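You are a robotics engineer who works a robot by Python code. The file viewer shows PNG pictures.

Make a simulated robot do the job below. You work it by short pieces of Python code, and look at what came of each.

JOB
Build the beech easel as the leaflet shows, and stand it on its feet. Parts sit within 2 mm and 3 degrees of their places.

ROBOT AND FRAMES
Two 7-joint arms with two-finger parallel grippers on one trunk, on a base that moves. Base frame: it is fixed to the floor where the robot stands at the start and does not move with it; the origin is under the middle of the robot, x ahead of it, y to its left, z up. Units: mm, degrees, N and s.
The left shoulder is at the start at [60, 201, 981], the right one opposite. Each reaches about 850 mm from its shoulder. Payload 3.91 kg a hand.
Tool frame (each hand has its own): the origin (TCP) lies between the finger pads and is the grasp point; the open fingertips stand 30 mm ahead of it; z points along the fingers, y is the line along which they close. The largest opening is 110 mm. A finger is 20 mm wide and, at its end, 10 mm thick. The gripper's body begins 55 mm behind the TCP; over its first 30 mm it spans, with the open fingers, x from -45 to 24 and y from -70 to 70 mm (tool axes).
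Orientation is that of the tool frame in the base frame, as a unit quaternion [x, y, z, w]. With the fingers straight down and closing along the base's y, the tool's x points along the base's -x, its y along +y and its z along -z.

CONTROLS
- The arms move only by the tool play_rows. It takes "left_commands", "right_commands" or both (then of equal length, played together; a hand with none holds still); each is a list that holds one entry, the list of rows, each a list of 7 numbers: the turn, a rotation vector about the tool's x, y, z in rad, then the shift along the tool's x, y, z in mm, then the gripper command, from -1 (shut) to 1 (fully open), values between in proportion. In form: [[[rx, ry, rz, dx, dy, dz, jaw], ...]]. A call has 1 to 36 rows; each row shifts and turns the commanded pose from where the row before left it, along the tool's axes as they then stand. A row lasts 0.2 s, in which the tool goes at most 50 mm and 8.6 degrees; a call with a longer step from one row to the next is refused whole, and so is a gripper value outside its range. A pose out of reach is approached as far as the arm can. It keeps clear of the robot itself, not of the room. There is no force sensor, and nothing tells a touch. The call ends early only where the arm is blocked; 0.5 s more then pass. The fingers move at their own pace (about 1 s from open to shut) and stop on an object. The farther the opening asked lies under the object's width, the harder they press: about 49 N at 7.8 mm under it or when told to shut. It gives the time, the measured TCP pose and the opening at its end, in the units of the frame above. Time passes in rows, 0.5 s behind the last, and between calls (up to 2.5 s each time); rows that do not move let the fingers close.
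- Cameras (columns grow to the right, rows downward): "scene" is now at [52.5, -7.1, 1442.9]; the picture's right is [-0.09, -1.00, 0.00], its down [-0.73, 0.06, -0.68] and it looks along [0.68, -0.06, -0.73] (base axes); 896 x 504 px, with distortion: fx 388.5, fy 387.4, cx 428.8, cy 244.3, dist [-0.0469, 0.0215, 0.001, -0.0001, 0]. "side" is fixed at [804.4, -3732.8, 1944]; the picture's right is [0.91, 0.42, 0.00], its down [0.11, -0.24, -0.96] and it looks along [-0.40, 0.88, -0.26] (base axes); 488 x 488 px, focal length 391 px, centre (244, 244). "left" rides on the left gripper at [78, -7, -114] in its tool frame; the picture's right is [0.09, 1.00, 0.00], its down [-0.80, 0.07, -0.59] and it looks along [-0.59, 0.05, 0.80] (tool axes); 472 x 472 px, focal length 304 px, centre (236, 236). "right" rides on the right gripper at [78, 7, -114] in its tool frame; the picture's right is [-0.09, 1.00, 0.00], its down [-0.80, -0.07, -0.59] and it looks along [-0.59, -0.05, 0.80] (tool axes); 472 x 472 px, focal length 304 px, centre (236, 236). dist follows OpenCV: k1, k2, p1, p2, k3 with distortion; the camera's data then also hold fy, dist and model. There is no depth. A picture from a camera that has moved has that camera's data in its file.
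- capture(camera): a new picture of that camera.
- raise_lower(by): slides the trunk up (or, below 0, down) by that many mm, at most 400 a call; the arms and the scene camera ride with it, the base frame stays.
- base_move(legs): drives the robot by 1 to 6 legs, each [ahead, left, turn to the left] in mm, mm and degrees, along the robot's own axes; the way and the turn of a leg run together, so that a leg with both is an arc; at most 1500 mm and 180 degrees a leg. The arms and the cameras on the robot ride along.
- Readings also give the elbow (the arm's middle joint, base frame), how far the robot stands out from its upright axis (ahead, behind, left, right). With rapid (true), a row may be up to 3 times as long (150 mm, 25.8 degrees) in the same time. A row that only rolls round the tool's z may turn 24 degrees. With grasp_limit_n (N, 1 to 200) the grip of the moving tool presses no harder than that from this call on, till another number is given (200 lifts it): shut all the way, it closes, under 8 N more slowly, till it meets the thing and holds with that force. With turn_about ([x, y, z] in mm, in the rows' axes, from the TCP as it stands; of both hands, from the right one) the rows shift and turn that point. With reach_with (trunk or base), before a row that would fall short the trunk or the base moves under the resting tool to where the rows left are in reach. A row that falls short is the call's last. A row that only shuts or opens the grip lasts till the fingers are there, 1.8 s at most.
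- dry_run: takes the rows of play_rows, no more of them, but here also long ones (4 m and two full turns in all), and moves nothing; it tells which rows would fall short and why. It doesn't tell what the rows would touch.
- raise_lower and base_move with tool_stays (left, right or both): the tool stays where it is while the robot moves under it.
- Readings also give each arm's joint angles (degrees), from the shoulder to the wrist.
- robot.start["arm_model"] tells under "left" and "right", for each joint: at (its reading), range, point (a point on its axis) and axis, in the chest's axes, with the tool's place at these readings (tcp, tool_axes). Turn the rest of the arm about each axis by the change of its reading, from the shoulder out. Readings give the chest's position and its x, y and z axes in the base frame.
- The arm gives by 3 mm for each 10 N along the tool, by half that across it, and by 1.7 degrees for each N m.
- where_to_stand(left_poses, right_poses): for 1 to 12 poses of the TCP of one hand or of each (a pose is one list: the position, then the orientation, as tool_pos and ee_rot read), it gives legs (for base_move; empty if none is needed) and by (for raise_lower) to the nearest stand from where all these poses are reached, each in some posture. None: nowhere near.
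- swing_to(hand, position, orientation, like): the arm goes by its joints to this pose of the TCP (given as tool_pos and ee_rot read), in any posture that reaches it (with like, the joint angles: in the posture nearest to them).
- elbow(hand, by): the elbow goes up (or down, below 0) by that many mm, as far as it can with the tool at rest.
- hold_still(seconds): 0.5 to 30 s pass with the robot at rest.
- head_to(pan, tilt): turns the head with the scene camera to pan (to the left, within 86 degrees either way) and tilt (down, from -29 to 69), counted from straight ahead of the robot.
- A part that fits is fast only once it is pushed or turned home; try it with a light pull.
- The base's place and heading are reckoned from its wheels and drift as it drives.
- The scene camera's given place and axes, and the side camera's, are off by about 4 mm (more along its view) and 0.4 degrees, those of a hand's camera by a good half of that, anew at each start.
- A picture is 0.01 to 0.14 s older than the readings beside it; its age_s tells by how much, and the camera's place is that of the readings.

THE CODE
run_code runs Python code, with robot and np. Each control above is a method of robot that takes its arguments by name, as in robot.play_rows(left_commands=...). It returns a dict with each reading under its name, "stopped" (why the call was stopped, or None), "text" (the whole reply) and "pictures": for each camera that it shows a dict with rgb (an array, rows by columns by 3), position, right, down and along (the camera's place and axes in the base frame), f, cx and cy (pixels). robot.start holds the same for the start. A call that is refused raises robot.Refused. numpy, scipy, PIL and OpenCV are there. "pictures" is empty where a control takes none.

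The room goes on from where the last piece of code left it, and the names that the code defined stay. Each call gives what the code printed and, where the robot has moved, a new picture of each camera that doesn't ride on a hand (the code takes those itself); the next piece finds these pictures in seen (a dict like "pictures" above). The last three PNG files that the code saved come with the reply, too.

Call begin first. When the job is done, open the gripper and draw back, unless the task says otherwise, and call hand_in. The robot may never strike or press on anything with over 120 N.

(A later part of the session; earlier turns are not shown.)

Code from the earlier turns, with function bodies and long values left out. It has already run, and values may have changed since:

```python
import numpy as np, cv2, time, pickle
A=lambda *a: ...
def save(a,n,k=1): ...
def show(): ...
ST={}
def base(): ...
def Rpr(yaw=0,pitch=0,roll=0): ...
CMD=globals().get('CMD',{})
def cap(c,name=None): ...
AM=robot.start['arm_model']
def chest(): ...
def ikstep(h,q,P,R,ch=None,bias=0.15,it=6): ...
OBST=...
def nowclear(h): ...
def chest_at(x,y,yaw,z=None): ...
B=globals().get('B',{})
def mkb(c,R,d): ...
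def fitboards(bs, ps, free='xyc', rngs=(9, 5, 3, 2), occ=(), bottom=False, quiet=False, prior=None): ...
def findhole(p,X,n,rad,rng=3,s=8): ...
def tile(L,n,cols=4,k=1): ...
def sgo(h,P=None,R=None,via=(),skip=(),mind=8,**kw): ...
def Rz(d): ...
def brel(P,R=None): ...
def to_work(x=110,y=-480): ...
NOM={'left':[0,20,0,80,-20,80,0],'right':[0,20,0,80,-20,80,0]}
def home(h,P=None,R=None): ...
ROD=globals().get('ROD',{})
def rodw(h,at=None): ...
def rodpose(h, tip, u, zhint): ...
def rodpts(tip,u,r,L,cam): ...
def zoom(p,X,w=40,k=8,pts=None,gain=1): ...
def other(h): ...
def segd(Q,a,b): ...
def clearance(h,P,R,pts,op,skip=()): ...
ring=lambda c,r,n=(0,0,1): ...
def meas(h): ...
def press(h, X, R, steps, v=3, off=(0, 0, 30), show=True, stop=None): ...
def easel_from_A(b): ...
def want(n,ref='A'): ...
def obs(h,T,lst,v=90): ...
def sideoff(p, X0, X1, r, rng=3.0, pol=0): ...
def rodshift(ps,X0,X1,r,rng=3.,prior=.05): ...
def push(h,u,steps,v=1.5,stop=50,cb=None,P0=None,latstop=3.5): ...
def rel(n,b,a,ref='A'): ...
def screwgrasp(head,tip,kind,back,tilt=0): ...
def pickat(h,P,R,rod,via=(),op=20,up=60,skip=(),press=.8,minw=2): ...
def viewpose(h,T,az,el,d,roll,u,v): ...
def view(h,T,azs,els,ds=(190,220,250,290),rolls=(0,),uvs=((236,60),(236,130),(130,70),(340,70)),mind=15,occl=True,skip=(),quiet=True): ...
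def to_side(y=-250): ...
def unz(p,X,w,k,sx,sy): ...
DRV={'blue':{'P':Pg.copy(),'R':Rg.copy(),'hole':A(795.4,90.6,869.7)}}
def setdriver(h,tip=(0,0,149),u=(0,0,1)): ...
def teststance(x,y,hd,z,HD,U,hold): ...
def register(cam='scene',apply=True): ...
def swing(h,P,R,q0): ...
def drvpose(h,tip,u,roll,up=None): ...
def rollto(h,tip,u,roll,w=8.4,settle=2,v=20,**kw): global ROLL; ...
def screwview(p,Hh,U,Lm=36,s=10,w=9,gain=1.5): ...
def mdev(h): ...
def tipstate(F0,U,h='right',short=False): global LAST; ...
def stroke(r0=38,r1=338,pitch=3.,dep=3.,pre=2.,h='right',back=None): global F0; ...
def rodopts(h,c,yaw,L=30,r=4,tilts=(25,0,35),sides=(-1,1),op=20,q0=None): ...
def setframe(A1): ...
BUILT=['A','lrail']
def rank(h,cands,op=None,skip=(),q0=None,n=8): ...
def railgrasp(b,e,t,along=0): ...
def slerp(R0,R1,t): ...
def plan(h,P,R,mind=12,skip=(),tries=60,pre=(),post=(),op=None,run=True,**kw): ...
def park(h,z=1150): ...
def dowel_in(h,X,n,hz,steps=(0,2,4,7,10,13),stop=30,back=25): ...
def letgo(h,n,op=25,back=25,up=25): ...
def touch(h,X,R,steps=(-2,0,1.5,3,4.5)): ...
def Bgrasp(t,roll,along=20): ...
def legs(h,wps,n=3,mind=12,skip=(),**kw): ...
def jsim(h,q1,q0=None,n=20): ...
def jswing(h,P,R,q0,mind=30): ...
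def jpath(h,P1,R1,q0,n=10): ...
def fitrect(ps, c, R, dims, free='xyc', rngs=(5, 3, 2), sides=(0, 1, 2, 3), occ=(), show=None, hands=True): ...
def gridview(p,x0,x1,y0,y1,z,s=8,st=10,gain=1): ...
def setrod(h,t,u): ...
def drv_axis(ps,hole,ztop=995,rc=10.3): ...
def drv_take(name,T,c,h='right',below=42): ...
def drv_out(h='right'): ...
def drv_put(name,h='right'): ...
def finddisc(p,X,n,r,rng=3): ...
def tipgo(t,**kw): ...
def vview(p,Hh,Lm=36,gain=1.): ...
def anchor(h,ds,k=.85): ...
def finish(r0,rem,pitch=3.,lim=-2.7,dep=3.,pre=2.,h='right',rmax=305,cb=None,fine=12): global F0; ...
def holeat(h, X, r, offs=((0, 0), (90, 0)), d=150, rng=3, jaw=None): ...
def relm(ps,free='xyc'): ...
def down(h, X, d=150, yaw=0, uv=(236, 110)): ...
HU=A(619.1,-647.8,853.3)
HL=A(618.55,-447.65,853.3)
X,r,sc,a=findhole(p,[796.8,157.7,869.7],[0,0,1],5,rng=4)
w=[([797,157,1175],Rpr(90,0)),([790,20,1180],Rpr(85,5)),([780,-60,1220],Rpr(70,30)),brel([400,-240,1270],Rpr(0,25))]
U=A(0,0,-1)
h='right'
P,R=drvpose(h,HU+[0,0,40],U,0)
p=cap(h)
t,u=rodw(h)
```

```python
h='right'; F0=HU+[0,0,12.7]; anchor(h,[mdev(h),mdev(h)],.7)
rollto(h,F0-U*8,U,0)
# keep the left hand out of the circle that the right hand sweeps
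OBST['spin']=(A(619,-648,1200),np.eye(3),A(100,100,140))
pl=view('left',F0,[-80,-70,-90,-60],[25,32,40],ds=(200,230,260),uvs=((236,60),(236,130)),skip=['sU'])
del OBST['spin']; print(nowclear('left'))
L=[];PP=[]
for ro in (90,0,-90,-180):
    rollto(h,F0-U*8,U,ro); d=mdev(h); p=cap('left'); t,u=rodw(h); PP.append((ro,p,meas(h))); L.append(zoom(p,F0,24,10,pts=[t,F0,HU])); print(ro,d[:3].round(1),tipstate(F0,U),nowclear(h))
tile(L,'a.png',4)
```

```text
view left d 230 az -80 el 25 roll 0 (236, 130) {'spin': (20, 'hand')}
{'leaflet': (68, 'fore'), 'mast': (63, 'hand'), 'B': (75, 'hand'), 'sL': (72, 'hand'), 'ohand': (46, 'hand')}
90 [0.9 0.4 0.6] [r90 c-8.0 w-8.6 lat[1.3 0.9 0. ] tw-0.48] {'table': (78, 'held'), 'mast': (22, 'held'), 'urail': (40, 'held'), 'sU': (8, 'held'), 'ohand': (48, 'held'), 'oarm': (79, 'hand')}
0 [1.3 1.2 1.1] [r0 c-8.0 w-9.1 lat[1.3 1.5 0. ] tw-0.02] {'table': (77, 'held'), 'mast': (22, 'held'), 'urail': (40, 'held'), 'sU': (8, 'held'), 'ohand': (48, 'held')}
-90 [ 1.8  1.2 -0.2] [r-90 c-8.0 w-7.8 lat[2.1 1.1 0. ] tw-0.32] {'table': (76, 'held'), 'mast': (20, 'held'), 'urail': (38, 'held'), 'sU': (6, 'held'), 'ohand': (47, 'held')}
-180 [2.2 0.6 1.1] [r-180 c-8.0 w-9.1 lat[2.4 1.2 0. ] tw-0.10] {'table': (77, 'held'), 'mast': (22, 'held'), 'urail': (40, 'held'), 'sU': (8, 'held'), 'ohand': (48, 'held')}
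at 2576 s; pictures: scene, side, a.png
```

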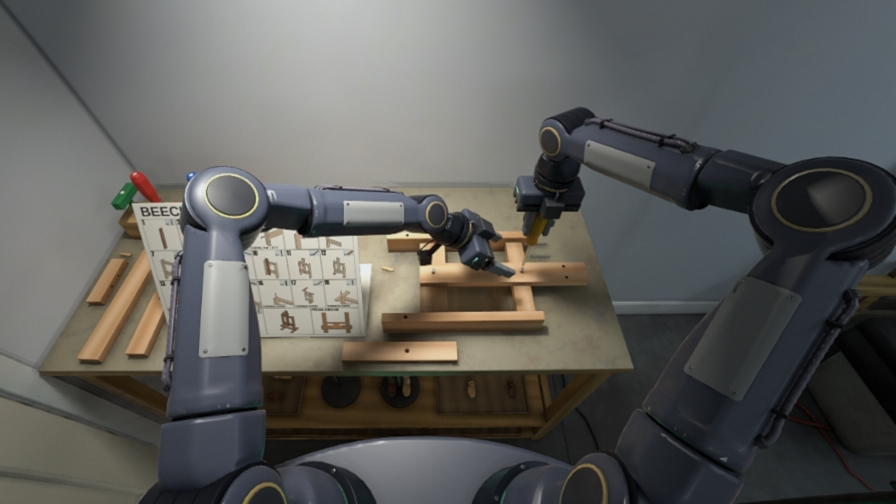

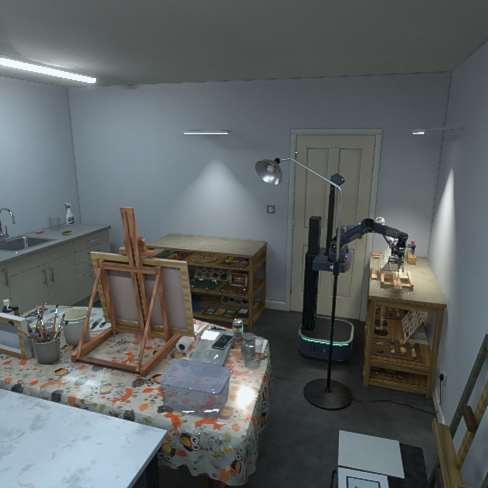

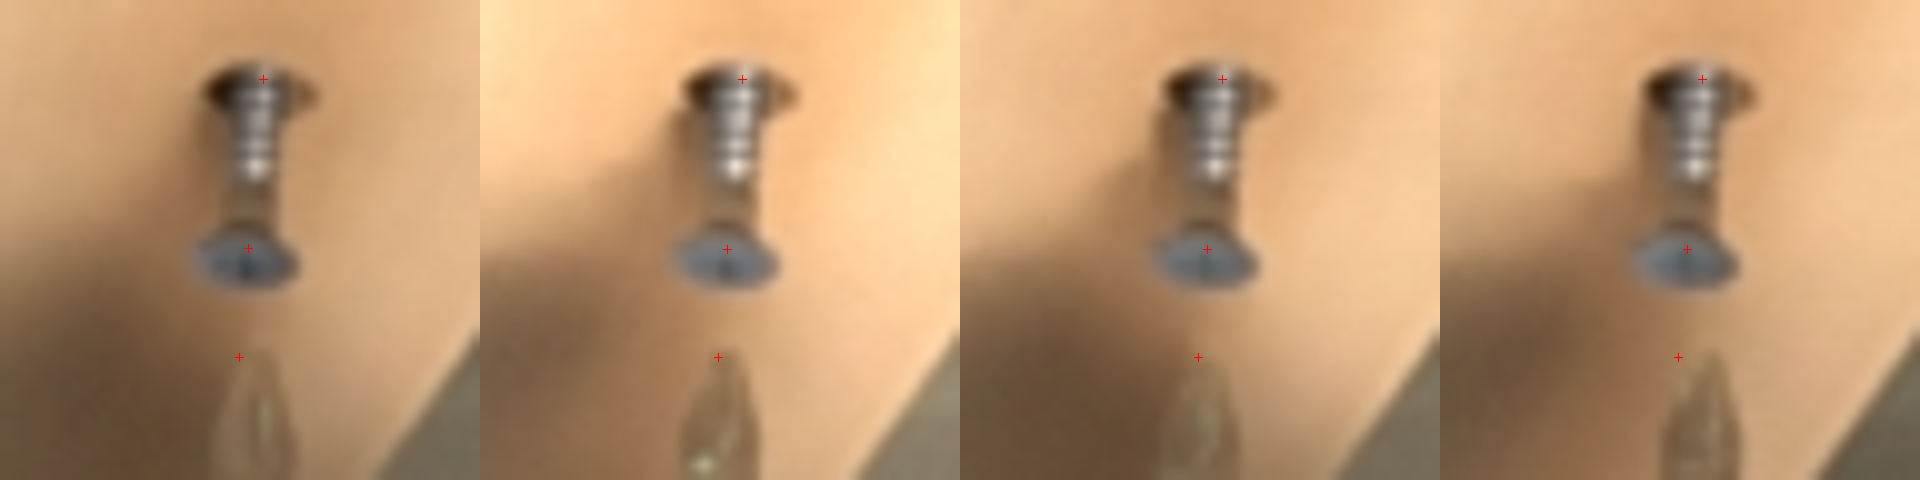

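```python
h='right'
P,R=CMD[h]; CMD[h]=(P+[1.6,1.0,.6],R); F0=F0+[.3,.15,1.0]
ROD[h]['tip']=A(.65,.6,148.5)
L=[]
def shot(k=10,w=24): p=cap('left'); L.append(zoom(p,HH+[0,0,10],w,k,gain=1.3)); return p
HH=HU
rollto(h,F0-U*2,U,-175,v=2); shot(); print(tipstate(F0,U))
rollto(h,F0+U*3,U,-175,v=1.5); shot(); print(tipstate(F0,U))
rollto(h,F0+U*6,U,-115,w=5); shot(); print(tipstate(F0,U))
rollto(h,F0+U*7,U,-55,w=6); shot(); print(tipstate(F0,U))
tile(L,'a.png',4)
```

```text
[r-175 c-2.0 w-2.0 lat[0.4 0.3 0. ] tw-0.28]
[r-175 c3.0 w1.6 lat[ 0.4 -0.1  0. ] tw-0.30]
[r-115 c6.0 w4.1 lat[1.5 0.6 0. ] tw-0.31]
[r-55 c7.0 w4.0 lat[-0.3  0.3  0. ] tw-0.09]
at 2584 s; pictures: scene, side, a.png
```

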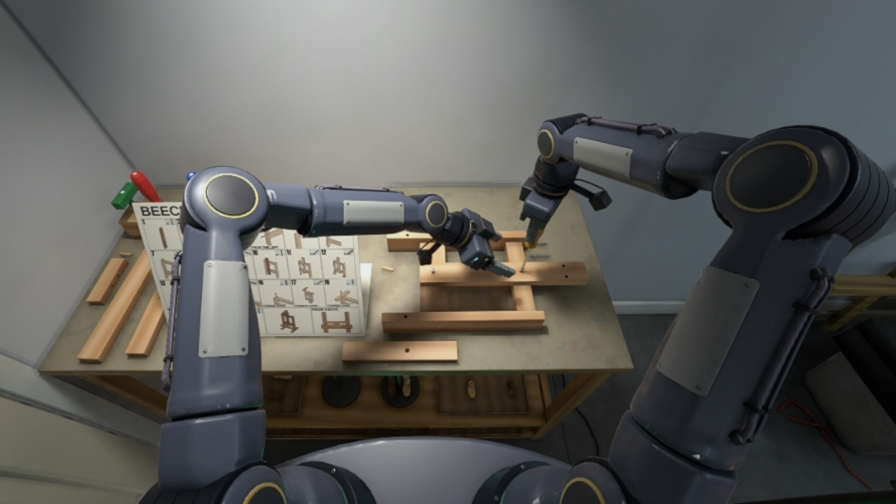

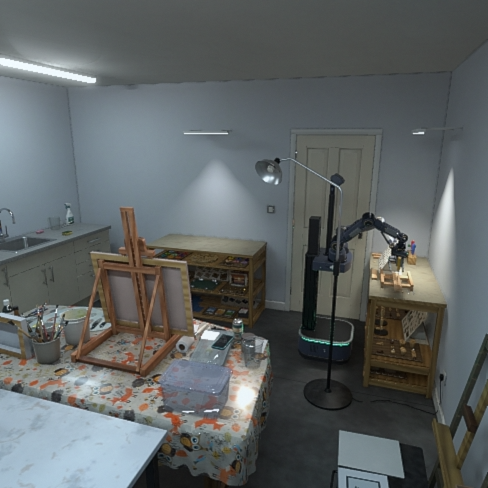

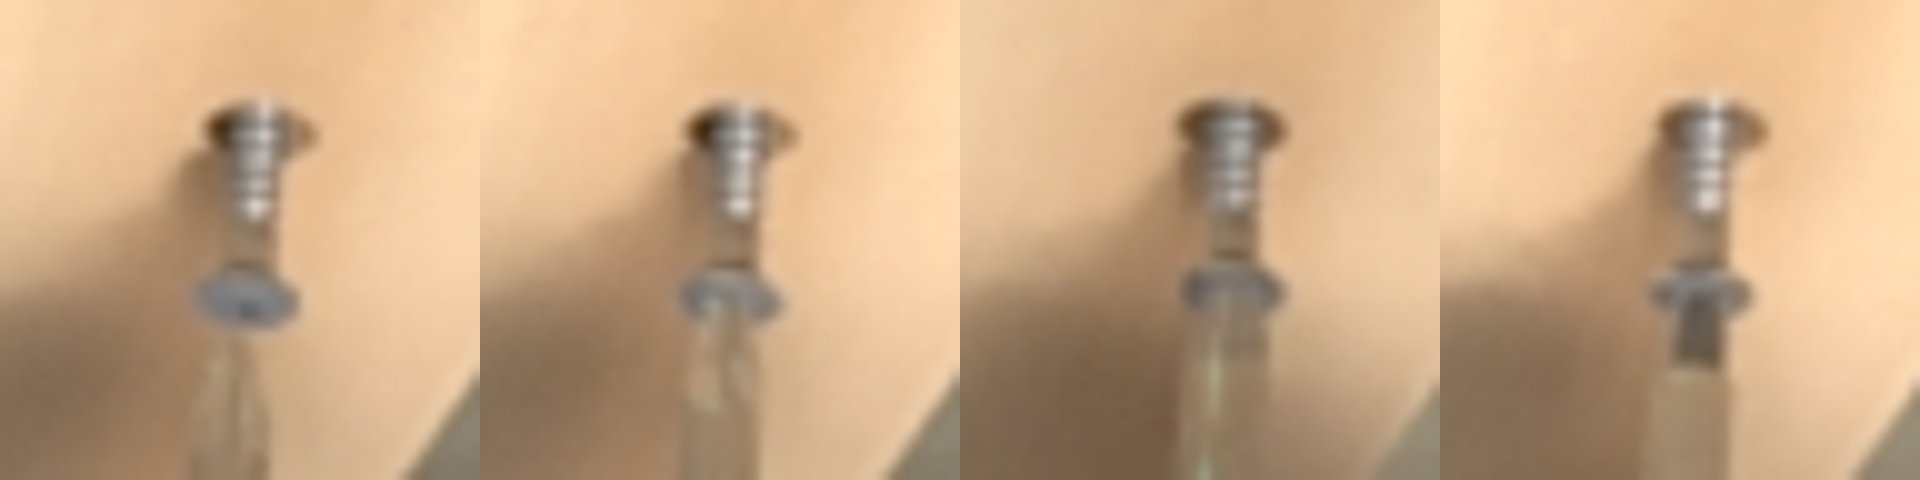

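```python
L=[]
rollto(h,F0+U*8.5,U,125); shot(); print(tipstate(F0,U))
rollto(h,F0+U*4.5,U,123,v=2,settle=1); rollto(h,F0-U*5,U,123,v=2.5,settle=1); shot(); print(tipstate(F0,U))
F0=F0+U*1.3
rollto(h,F0-U*6,U,-175); print(anchor(h,[mdev(h),mdev(h)])); rollto(h,F0-U*2.5,U,-175,v=2); shot()
stroke(-175,125,1.8,dep=3.5,pre=4); shot()
tile(L,'a.png',4)
```

```text
[r125 c8.5 w3.9 lat[ 0.6 -1.2  0. ] tw-0.14]
[r123 c-5.0 w-4.9 lat[1.2 0.3 0. ] tw-0.02]
[ 0.36 -0.6  -0.54  0.05  0.02  0.17]
[r-175 c2.5 w0.6 lat[1.  0.8 0. ] tw-0.46] [r-115 c7.8 w3.1 lat[-0.4 -1.1  0. ] tw-0.22] [r125 c9.0 w4.0 lat[ 0.4 -0.9  0. ] tw-0.27] [r122 c-6.0 w-7.5 lat[1.5 0.5 0. ] tw0.26] anch [ 0.44  0.08  1.35  0.04 -0.14 -0.1 ]
at 2621 s; pictures: scene, side, a.png
```

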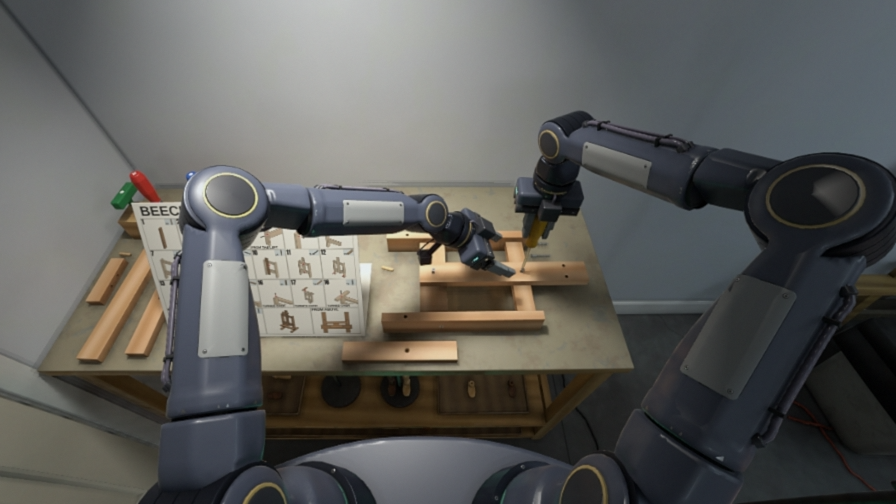

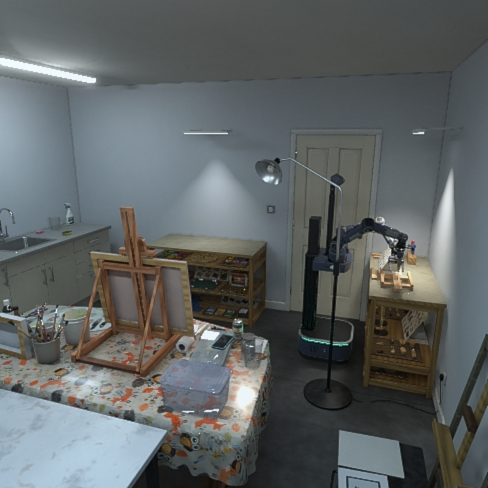

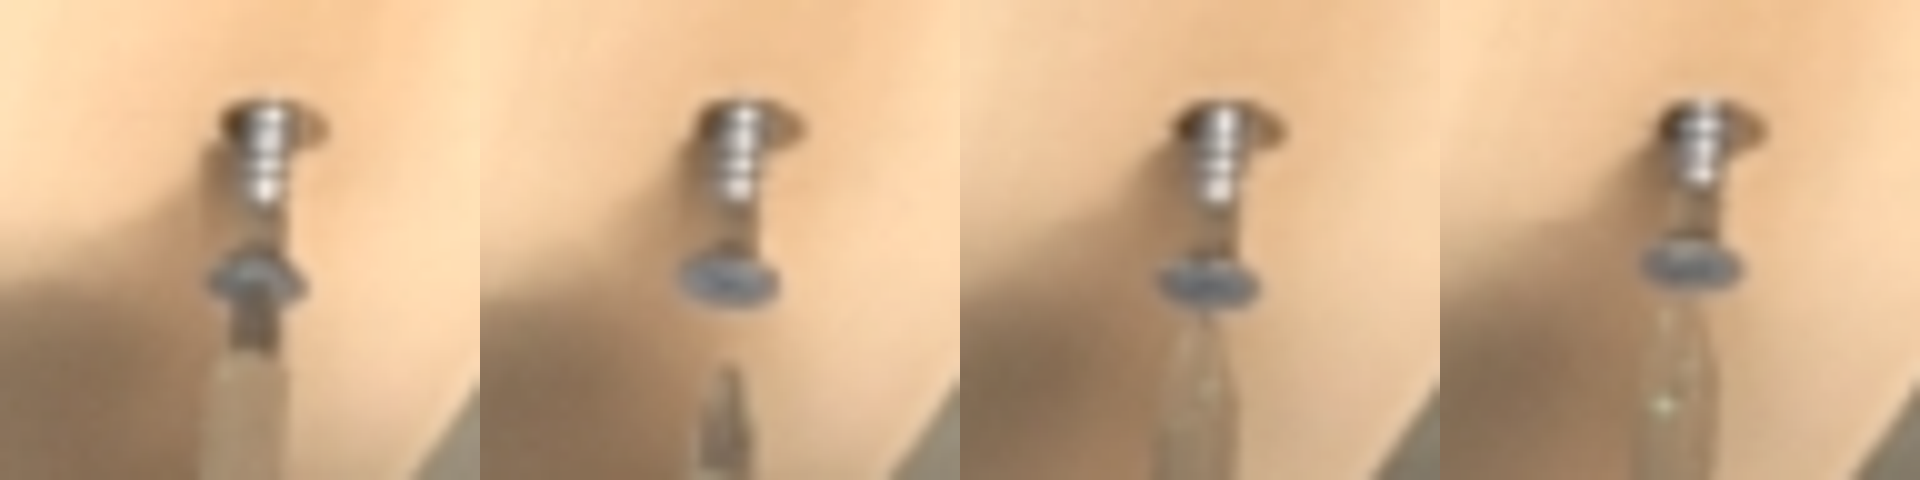

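```python
L=[]; F0=F0-U*.2
for i in range(5):
    s1,s2,tw=stroke(-175,125,1.56,dep=3.5,pre=4.5); shot(8)
    if s2<3 or tw<-1.2: break
print(F0); tile(L,'a.png',5)
```

```text
[r-175 c2.5 w0.8 lat[ 0.8 -1.1  0. ] tw-0.20] [r-115 c8.3 w3.6 lat[-0.4 -1.5  0. ] tw-0.09] [r125 c9.3 w4.8 lat[ 0.8 -0.3  0. ] tw-0.13] [r122 c-6.0 w-6.8 lat[1.1 0.8 0. ] tw0.06] anch [ 0.32 -0.06  0.85  0.02  0.01 -0.17]
[r-175 c2.5 w1.8 lat[ 0.6 -0.6  0. ] tw-0.04] [r-115 c8.3 w3.6 lat[-0.6 -1.6  0. ] tw-0.31] [r125 c9.3 w3.9 lat[ 0.2 -0.6  0. ] tw-0.12] [r122 c-6.0 w-7.7 lat[0.5 0.7 0. ] tw0.05] anch [ 0.24  0.41  0.71 -0.06  0.02 -0.21]
[r-175 c2.5 w1.4 lat[ 0.2 -1.1  0. ] tw0.03] [r-115 c8.3 w3.5 lat[ 0.5 -0.4  0. ] tw-0.22] [r125 c9.3 w4.0 lat[-0.2 -0.   0. ] tw-0.03] [r122 c-6.0 w-6.2 lat[ 0.9 -1.   0. ] tw0.26] anch [ 0.68 -0.08  0.76  0.03  0.05 -0.08]
[r-175 c2.5 w1.9 lat[ 0.6 -1.2  0. ] tw-0.17] [r-115 c8.3 w3.3 lat[-0.  -0.9  0. ] tw-0.44] [r125 c9.3 w4.8 lat[ 1.2 -0.1  0. ] tw-0.57] [r122 c-6.0 w-7.8 lat[ 0.1 -0.5  0. ] tw0.13] anch [ 0.77  0.14  0.66  0.03  0.01 -0.14]
[r-175 c2.5 w1.4 lat[ 0.4 -1.4  0. ] tw0.09] [r-115 c8.3 w3.8 lat[-0.2 -1.4  0. ] tw-0.32] [r125 c9.3 w4.6 lat[ 0.9 -0.4  0. ] tw-0.12] [r122 c-6.0 w-7.5 lat[ 1.3 -1.3  0. ] tw0.24] anch [ 0.53  0.15  0.92  0.   -0.1  -0.16]
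[ 619.4  -647.65  859.9 ]
at 2730 s; pictures: scene, side, a.png
```

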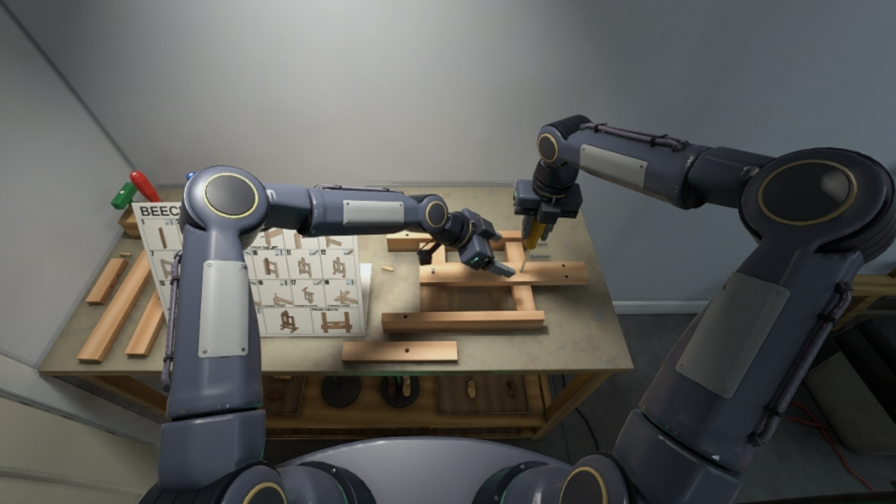

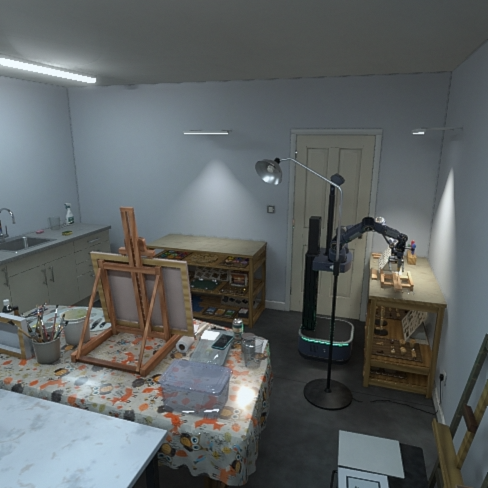

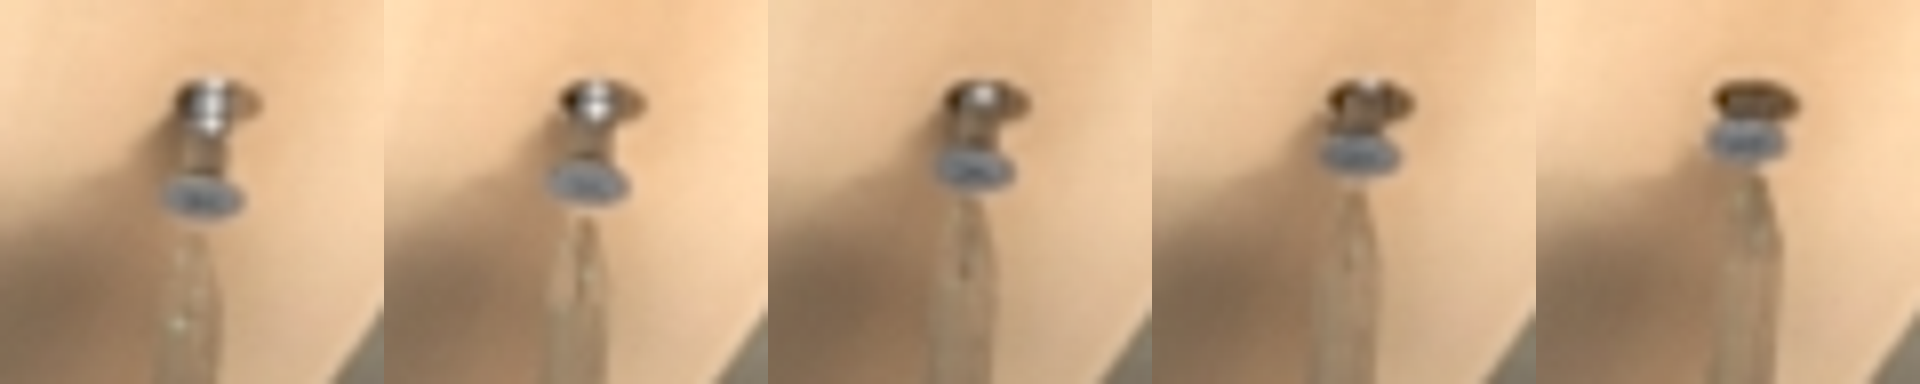

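```python
h='right'; FU=F0.copy(); B['sU']=mkb(HU+[0,0,2],np.eye(3),(9,9,4))
rollto(h,F0-U*30,U,0); park('left')
F0=HL+[.3,-.3,13.0]; HH=HL
P,R=drvpose(h,F0-U*25,U,0); sgo(h,P,R,quiet=True); anchor(h,[mdev(h),mdev(h)],.8); rollto(h,F0-U*15,U,0); pr=cap(h)
OBST['spin']=(A(619,-448,1200),np.eye(3),A(95,95,140))
try: pl=view('left',F0,[-20,-30,-10,0,-40],[25,32,40],ds=(200,230,260,290),uvs=((236,60),(236,130)),skip=['sL'])
finally: del OBST['spin']
t,u=rodw(h,pr['right_pose']); print(tipstate(F0,U))
tile([zoom(pr,F0,24,14,pts=[t,F0,HL]),zoom(pl,F0,24,14,pts=[t,F0,HL])],'a.png'); show()
```

```text
plan left try 0 {}
left home None [-7.4, -11.0, 7.4, 113.1, -21.1, 73.7, 17.9]
view left d 230 az 0 el 25 roll 0 (236, 130) {'spin': (24, 'hand')}
[r0 c-15.0 w-14.7 lat[-1.1  0.3  0. ] tw0.09]
left [ 547.824 -442.46   943.9  ] z [ 0.738 -0.028 -0.674] x [-0.674  0.007 -0.739] open 84.5 q [-26.3, 55.8, 10.4, 118.3, -124.2, 53.4, 141.6]
right [ 618.748 -448.601 1031.3  ] z [ 0.     0.002 -1.   ] x [-1.     0.001 -0.   ] open 26.9 q [-24.3, 51.1, -1.5, 72.8, -19.0, 65.4, 32.0]
at 2746 s; pictures: scene, side, a.png
```

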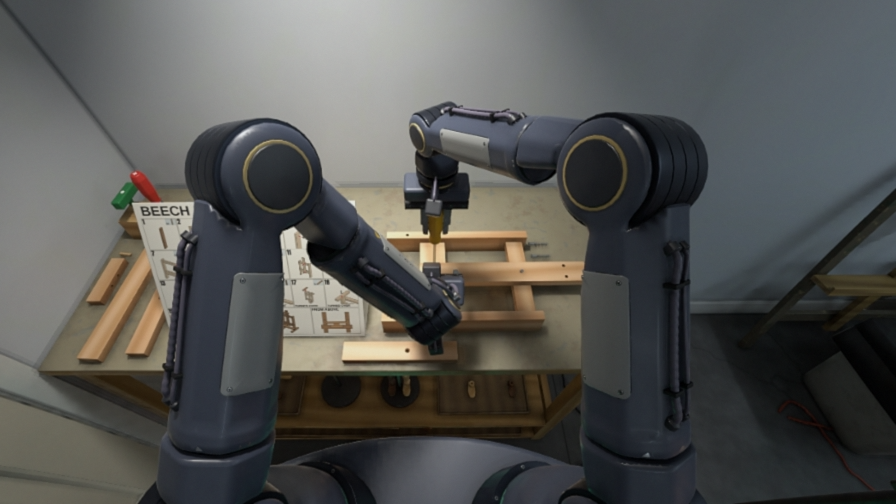

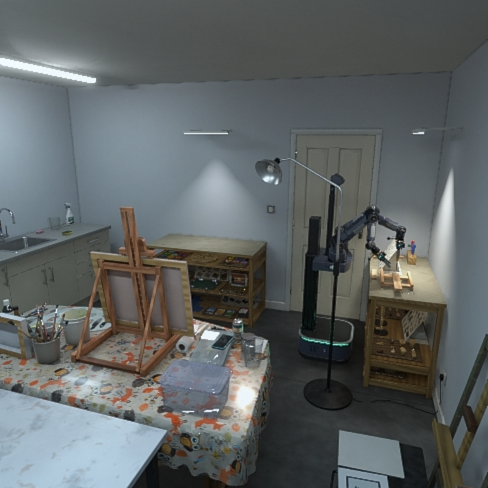

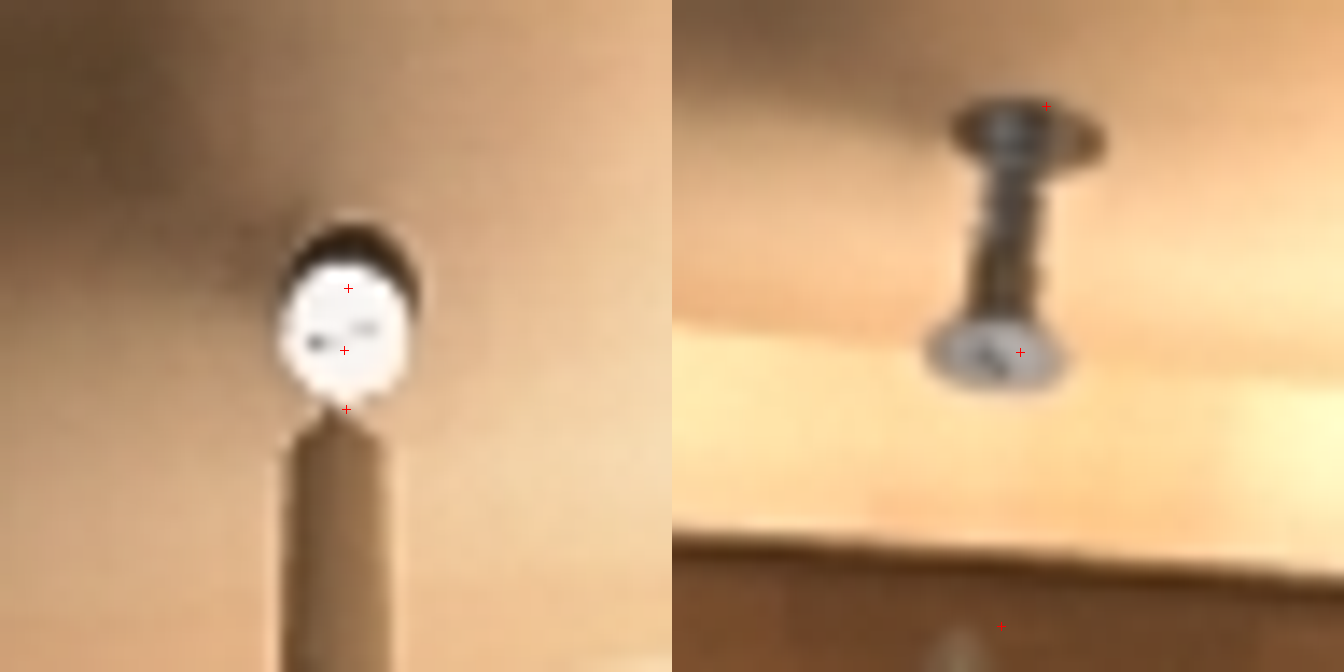

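```python
ROD[h]['tip']=A(.8,-.1,148.5); F0=F0+[-.9,.1,0]; L=[]
rollto(h,F0-U*6,U,-190); print(anchor(h,[mdev(h),mdev(h)]),nowclear(h),ST['right_joint angles']); rollto(h,F0-U*2.5,U,-190,v=2); shot(8)
for i in range(3):
    s1,s2,tw=stroke(-190,110,1.56,dep=3.5,pre=4); shot(8)
    if s2<2.8 or s2>6 or tw<-1.2: break
print(F0); tile(L,'a.png',5)
```

```text
[ 0.27  0.57 -0.81 -0.07  0.05 -0.06] {'leaflet': (76, 'hand'), 'table': (75, 'held'), 'mast': (19, 'held'), 'lrail': (37, 'held'), 'sL': (5, 'held'), 'ohand': (46, 'held')} [-4.2, 56.6, 35.1, 73.7, -48.7, 74.6, -141.0]
[r-190 c2.5 w2.3 lat[ 0.9 -0.1  0. ] tw0.21] [r-130 c7.8 w2.4 lat[2.1 1.7 0. ] tw-0.09] [r110 c8.8 w3.4 lat[1.7 2.4 0. ] tw0.02] [r108 c-6.0 w-7.1 lat[0.7 0.4 0. ] tw0.38] anch [ 0.22  0.19  1.38 -0.02  0.03 -0.14]
[r-190 c2.5 w-0.3 lat[1.2 0.4 0. ] tw-0.15] [r-130 c7.8 w1.4 lat[1.6 1.1 0. ] tw-0.12] [r110 c8.8 w4.3 lat[0.8 1.  0. ] tw-0.19] [r107 c-6.0 w-7.6 lat[ 0.7 -0.3  0. ] tw0.21] anch [ 0.3   0.49  1.15  0.06  0.   -0.1 ]
[r-190 c2.5 w0.5 lat[1.2 0.7 0. ] tw0.26] [r-130 c7.8 w2.3 lat[2.1 0.7 0. ] tw-0.13] [r110 c8.8 w3.6 lat[2.1 1.3 0. ] tw-0.13] [r107 c-6.0 w-8.0 lat[0.2 0.2 0. ] tw0.05] anch [ 0.42  0.19  1.48 -0.08  0.06 -0.19]
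[ 617.95 -447.85  864.4 ]
at 2817 s; pictures: scene, side, a.png
```

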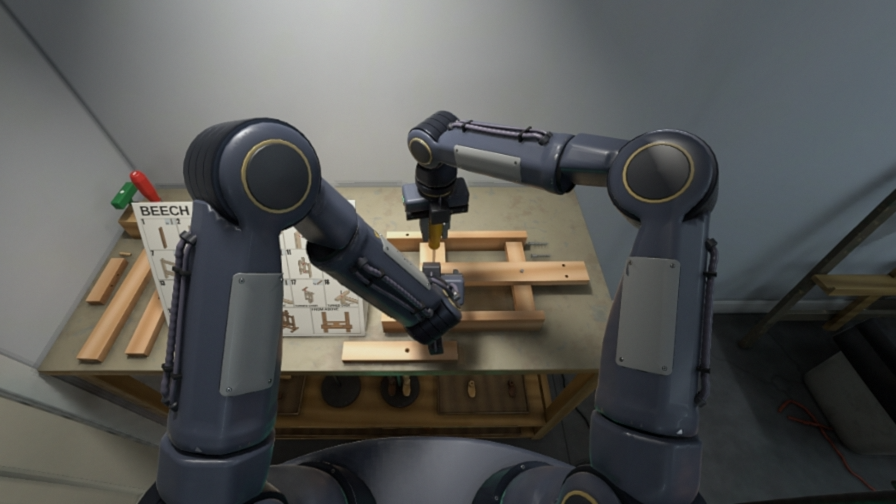

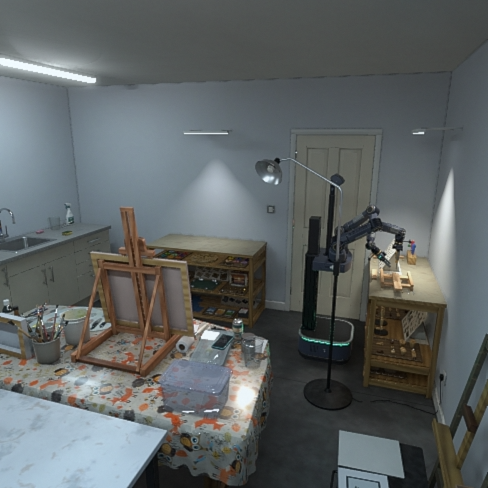

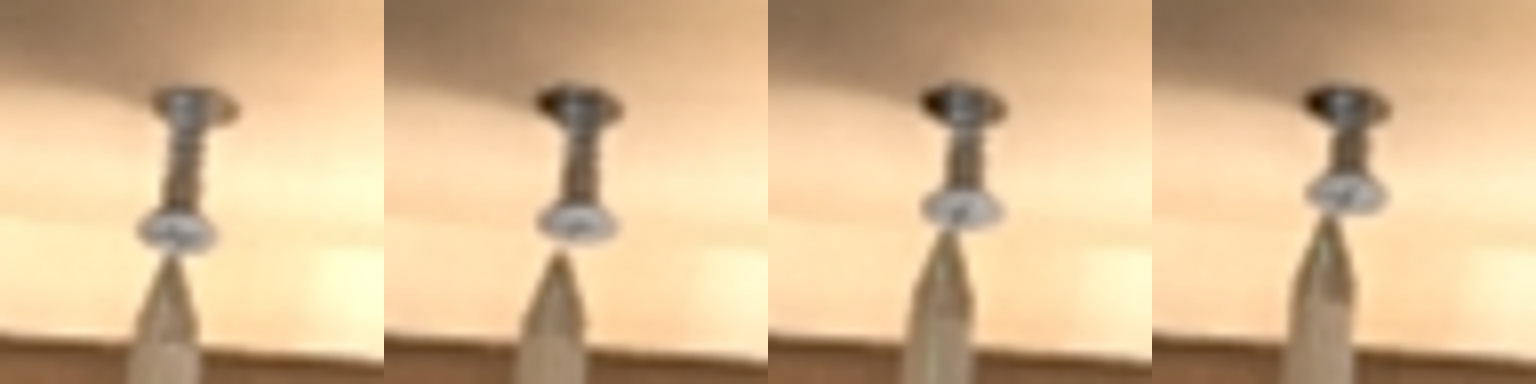

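```python
F0=F0+[1.3,1.1,.3]; L=[]; rollto(h,F0-U*2.5,U,-190,v=2)
for i in range(5):
    s1,s2,tw=stroke(-190,110,1.56,dep=3.5,pre=4.5); shot(8)
    if s2<2.8 or s2>6 or tw<-1.2: break
print(F0); tile(L,'a.png',5)
```

```text
[r-190 c2.5 w0.0 lat[0.8 0.2 0. ] tw0.05] [r-130 c8.3 w3.0 lat[0.8 0.2 0. ] tw-0.00] [r110 c9.3 w4.2 lat[0.  0.2 0. ] tw-0.06] [r107 c-6.0 w-7.2 lat[0.5 1.6 0. ] tw0.18] anch [ 0.45  0.52  0.91  0.02  0.03 -0.12]
[r-190 c2.5 w0.9 lat[-0.   0.1  0. ] tw-0.19] [r-130 c8.3 w3.0 lat[ 0.5 -0.4  0. ] tw-0.48] [r110 c9.3 w3.9 lat[ 0.2 -0.3  0. ] tw-0.33] [r107 c-6.0 w-6.4 lat[-0.   0.3  0. ] tw0.10] anch [ 0.1   0.07  0.15  0.01 -0.04 -0.07]
[r-190 c2.5 w1.4 lat[0.9 0.  0. ] tw0.27] [r-130 c8.3 w3.1 lat[ 1.1 -0.4  0. ] tw-0.61] [r110 c9.3 w4.4 lat[ 0.  -0.4  0. ] tw-0.43] [r107 c-6.0 w-7.4 lat[-1.1 -0.4  0. ] tw0.18] anch [-0.02  0.1   0.82 -0.04 -0.03 -0.05]
[r-190 c2.5 w1.4 lat[ 0.3 -0.4  0. ] tw0.13] [r-130 c8.3 w3.1 lat[ 0.6 -0.5  0. ] tw-0.51] [r110 c9.3 w3.7 lat[ 0.3 -0.5  0. ] tw-0.49] [r107 c-6.0 w-7.4 lat[0.2 1.8 0. ] tw0.16] anch [ 0.18  0.4   1.09  0.03  0.06 -0.07]
[r-190 c2.5 w0.7 lat[ 0.8 -0.2  0. ] tw0.24] [r-130 c8.3 w3.6 lat[ 0.3 -0.1  0. ] tw-0.69] [r110 c9.3 w4.1 lat[-0.1  1.4  0. ] tw-0.42] [r107 c-6.0 w-7.3 lat[0.7 0.1 0. ] tw0.25] anch [ 0.01  0.29  0.81  0.01  0.01 -0.09]
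[ 619.25 -446.75  858.2 ]
at 2925 s; pictures: scene, side, a.png
```

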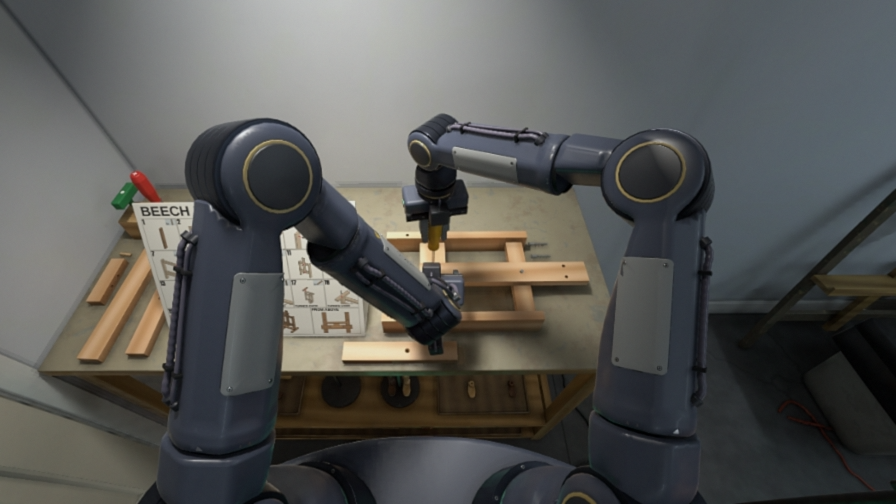

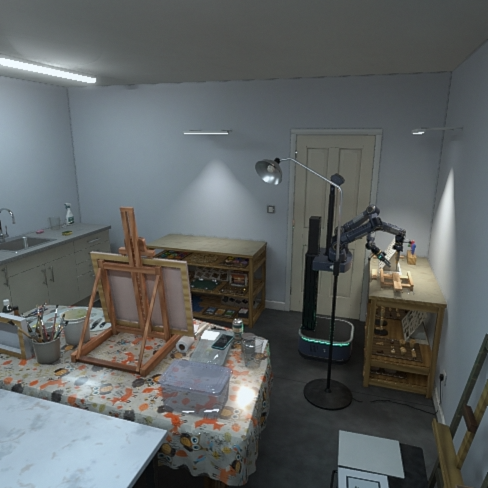

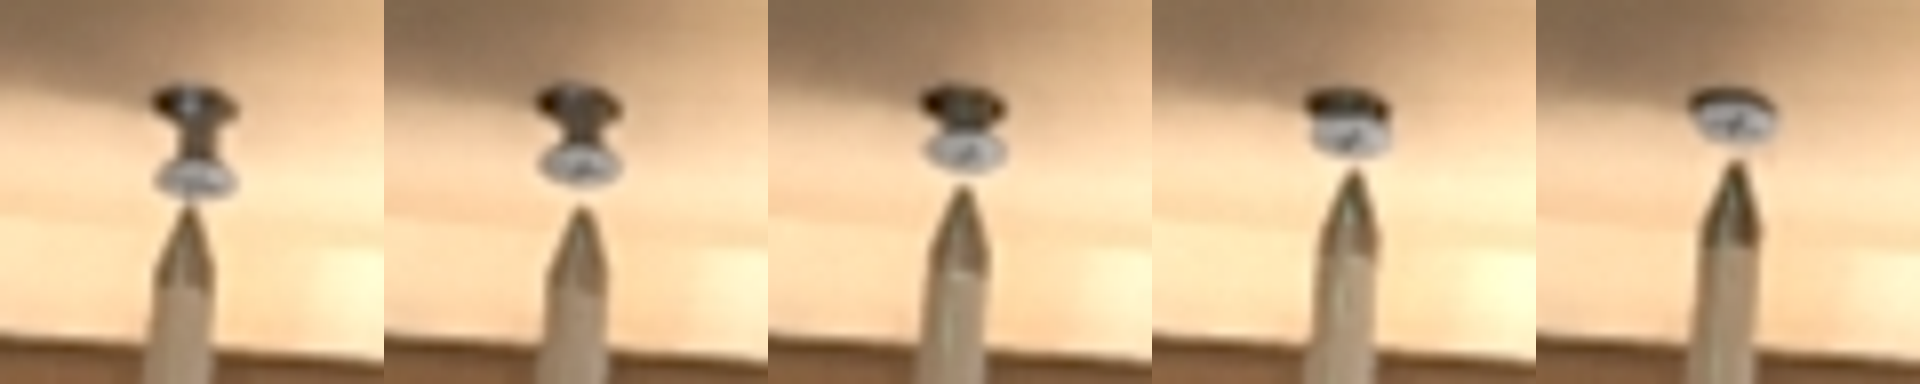

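```python
L=[]; done=finish(-190,1.6,1.6,lim=-1.3,dep=3.5,pre=7,cb=lambda:shot(6,20),fine=12); shot(6,20); tile(L,'a.png',8)
```

```text
[r-190 c2.5 w1.0 lat[0.6 0.9 0. ] tw-0.02]
[r-160 c10.6 w2.6 lat[-0.3 -0.2  0. ] tw-0.71] 26.9
[r-130 c10.8 w3.0 lat[1.  0.5 0. ] tw-0.86] 26.9
[r-100 c10.9 w3.0 lat[ 0.9 -0.9  0. ] tw-0.81] 26.9
[r-70 c11.0 w3.4 lat[ 0.3 -0.8  0. ] tw-1.00] 26.9
[r-40 c11.2 w3.4 lat[-0.3 -1.   0. ] tw-0.67] 26.9
[r-10 c11.3 w4.1 lat[-0.8 -1.2  0. ] tw-0.65] 26.9
[r20 c11.4 w4.2 lat[-0.2 -0.7  0. ] tw-0.69] 26.9
[r50 c11.6 w3.6 lat[0.9 0.1 0. ] tw-0.77] 26.9
[r62 c11.6 w4.1 lat[ 1.1 -0.3  0. ] tw-0.65] 26.9
[r74 c11.7 w5.0 lat[ 0.6 -0.7  0. ] tw-0.77] 26.9
[r86 c11.7 w4.8 lat[ 0.4 -1.4  0. ] tw-0.83] 26.9
[r98 c11.8 w4.5 lat[ 1.2 -0.7  0. ] tw-0.83] 26.9
[r110 c11.8 w4.3 lat[ 1.  -0.2  0. ] tw-0.92] 26.9
[r115 c11.9 w4.5 lat[ 0.7 -0.3  0. ] tw-0.69] 26.9
not yet [r112 c-6.0 w-6.5 lat[1.  0.4 0. ] tw-0.06]
at 2949 s; pictures: scene, side, a.png
```

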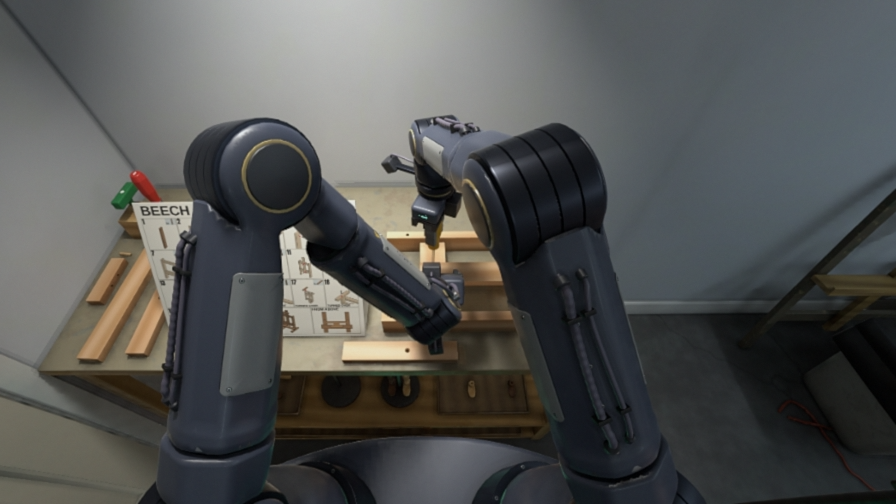

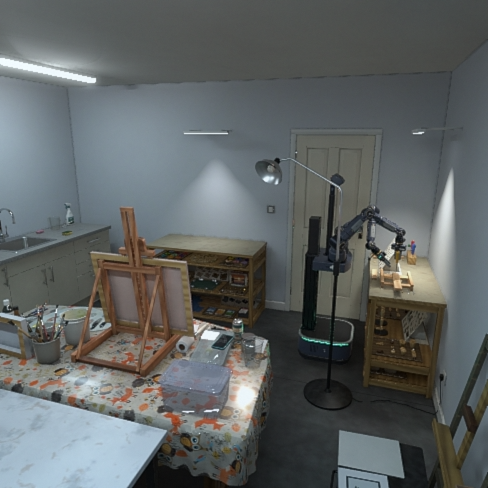

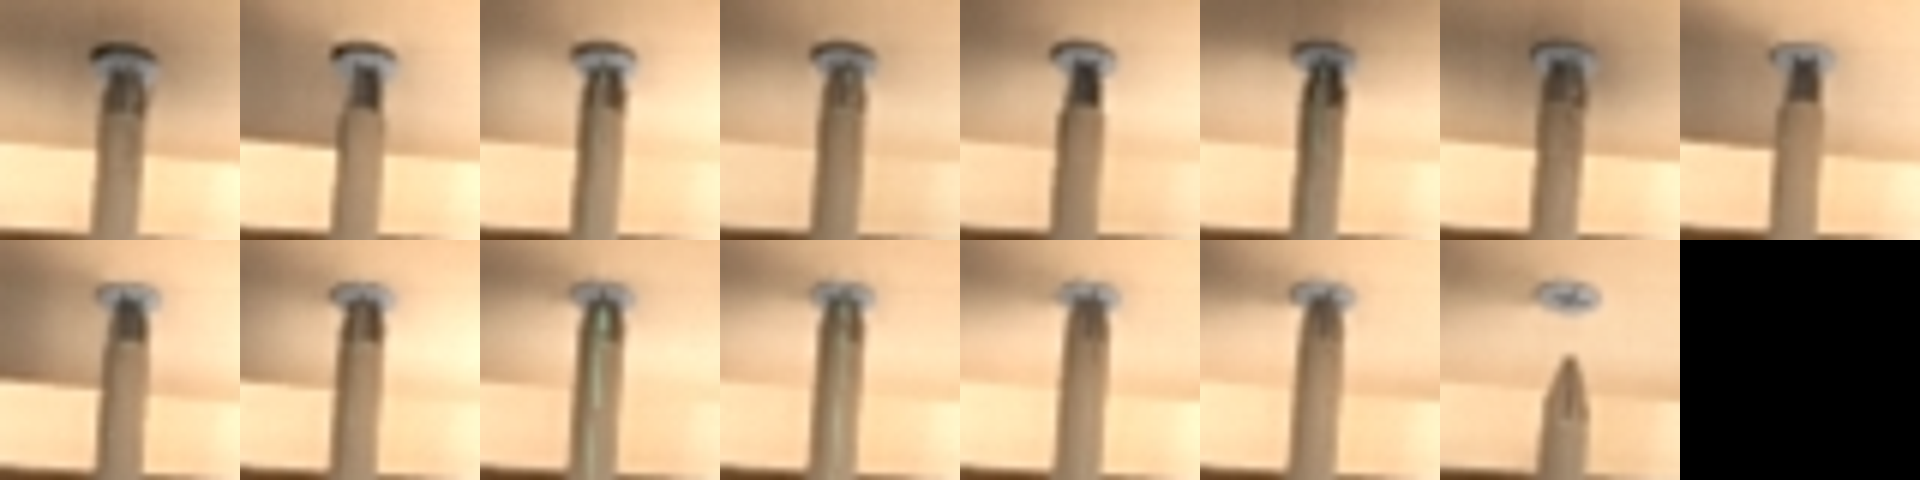

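```python
L=[]; rollto(h,F0-U*6,U,-170); print(anchor(h,[mdev(h),mdev(h)])); rollto(h,F0-U*2.5,U,-170,v=2)
done=finish(-170,.4,1.6,lim=-1.45,dep=3.5,pre=8,cb=lambda:shot(6,20),fine=12,rmax=190); shot(6,20); tile(L,'a.png',8)
```

```text
[-0.14 -0.12  0.94  0.03 -0.05 -0.01]
[r-170 c2.5 w1.5 lat[ 1.  -0.5  0. ] tw0.23]
[r-158 c11.6 w2.4 lat[0.2 0.4 0. ] tw-0.47] 26.9
[r-146 c11.6 w2.9 lat[0.2 0.2 0. ] tw-0.56] 26.9
[r-134 c11.7 w2.7 lat[ 0.5 -0.2  0. ] tw-0.52] 26.9
[r-122 c11.7 w3.1 lat[1.  0.1 0. ] tw-0.64] 26.9
[r-110 c11.8 w3.4 lat[ 0.5 -0.4  0. ] tw-0.75] 26.9
[r-98 c11.8 w3.2 lat[ 0.5 -0.   0. ] tw-0.77] 26.9
[r-86 c11.9 w2.8 lat[0.7 0.2 0. ] tw-0.69] 26.9
[r-74 c11.9 w3.3 lat[0.6 0.3 0. ] tw-0.52] 26.9
[r-62 c12.0 w3.6 lat[-0.3 -0.6  0. ] tw-0.71] 26.9
[r-50 c12.0 w3.2 lat[1.4 0.4 0. ] tw-0.89] 26.9
[r-38 c12.1 w2.7 lat[ 0.9 -0.2  0. ] tw-0.75] 26.9
[r-26 c12.1 w3.1 lat[ 1.1 -0.4  0. ] tw-0.64] 26.9
[r-14 c12.2 w2.6 lat[ 0.9 -0.9  0. ] tw-0.84] 26.9
[r-2 c12.2 w3.1 lat[ 1.  -1.1  0. ] tw-1.13] 26.9
[r10 c12.2 w3.4 lat[ 0.8 -0.9  0. ] tw-0.91] 26.9
[r20 c12.2 w4.7 lat[ 0.3 -0.9  0. ] tw-1.07] 26.9
not yet [r16 c-6.0 w-6.8 lat[1.7 0.1 0. ] tw0.16]
at 2980 s; pictures: scene, side, a.png
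```

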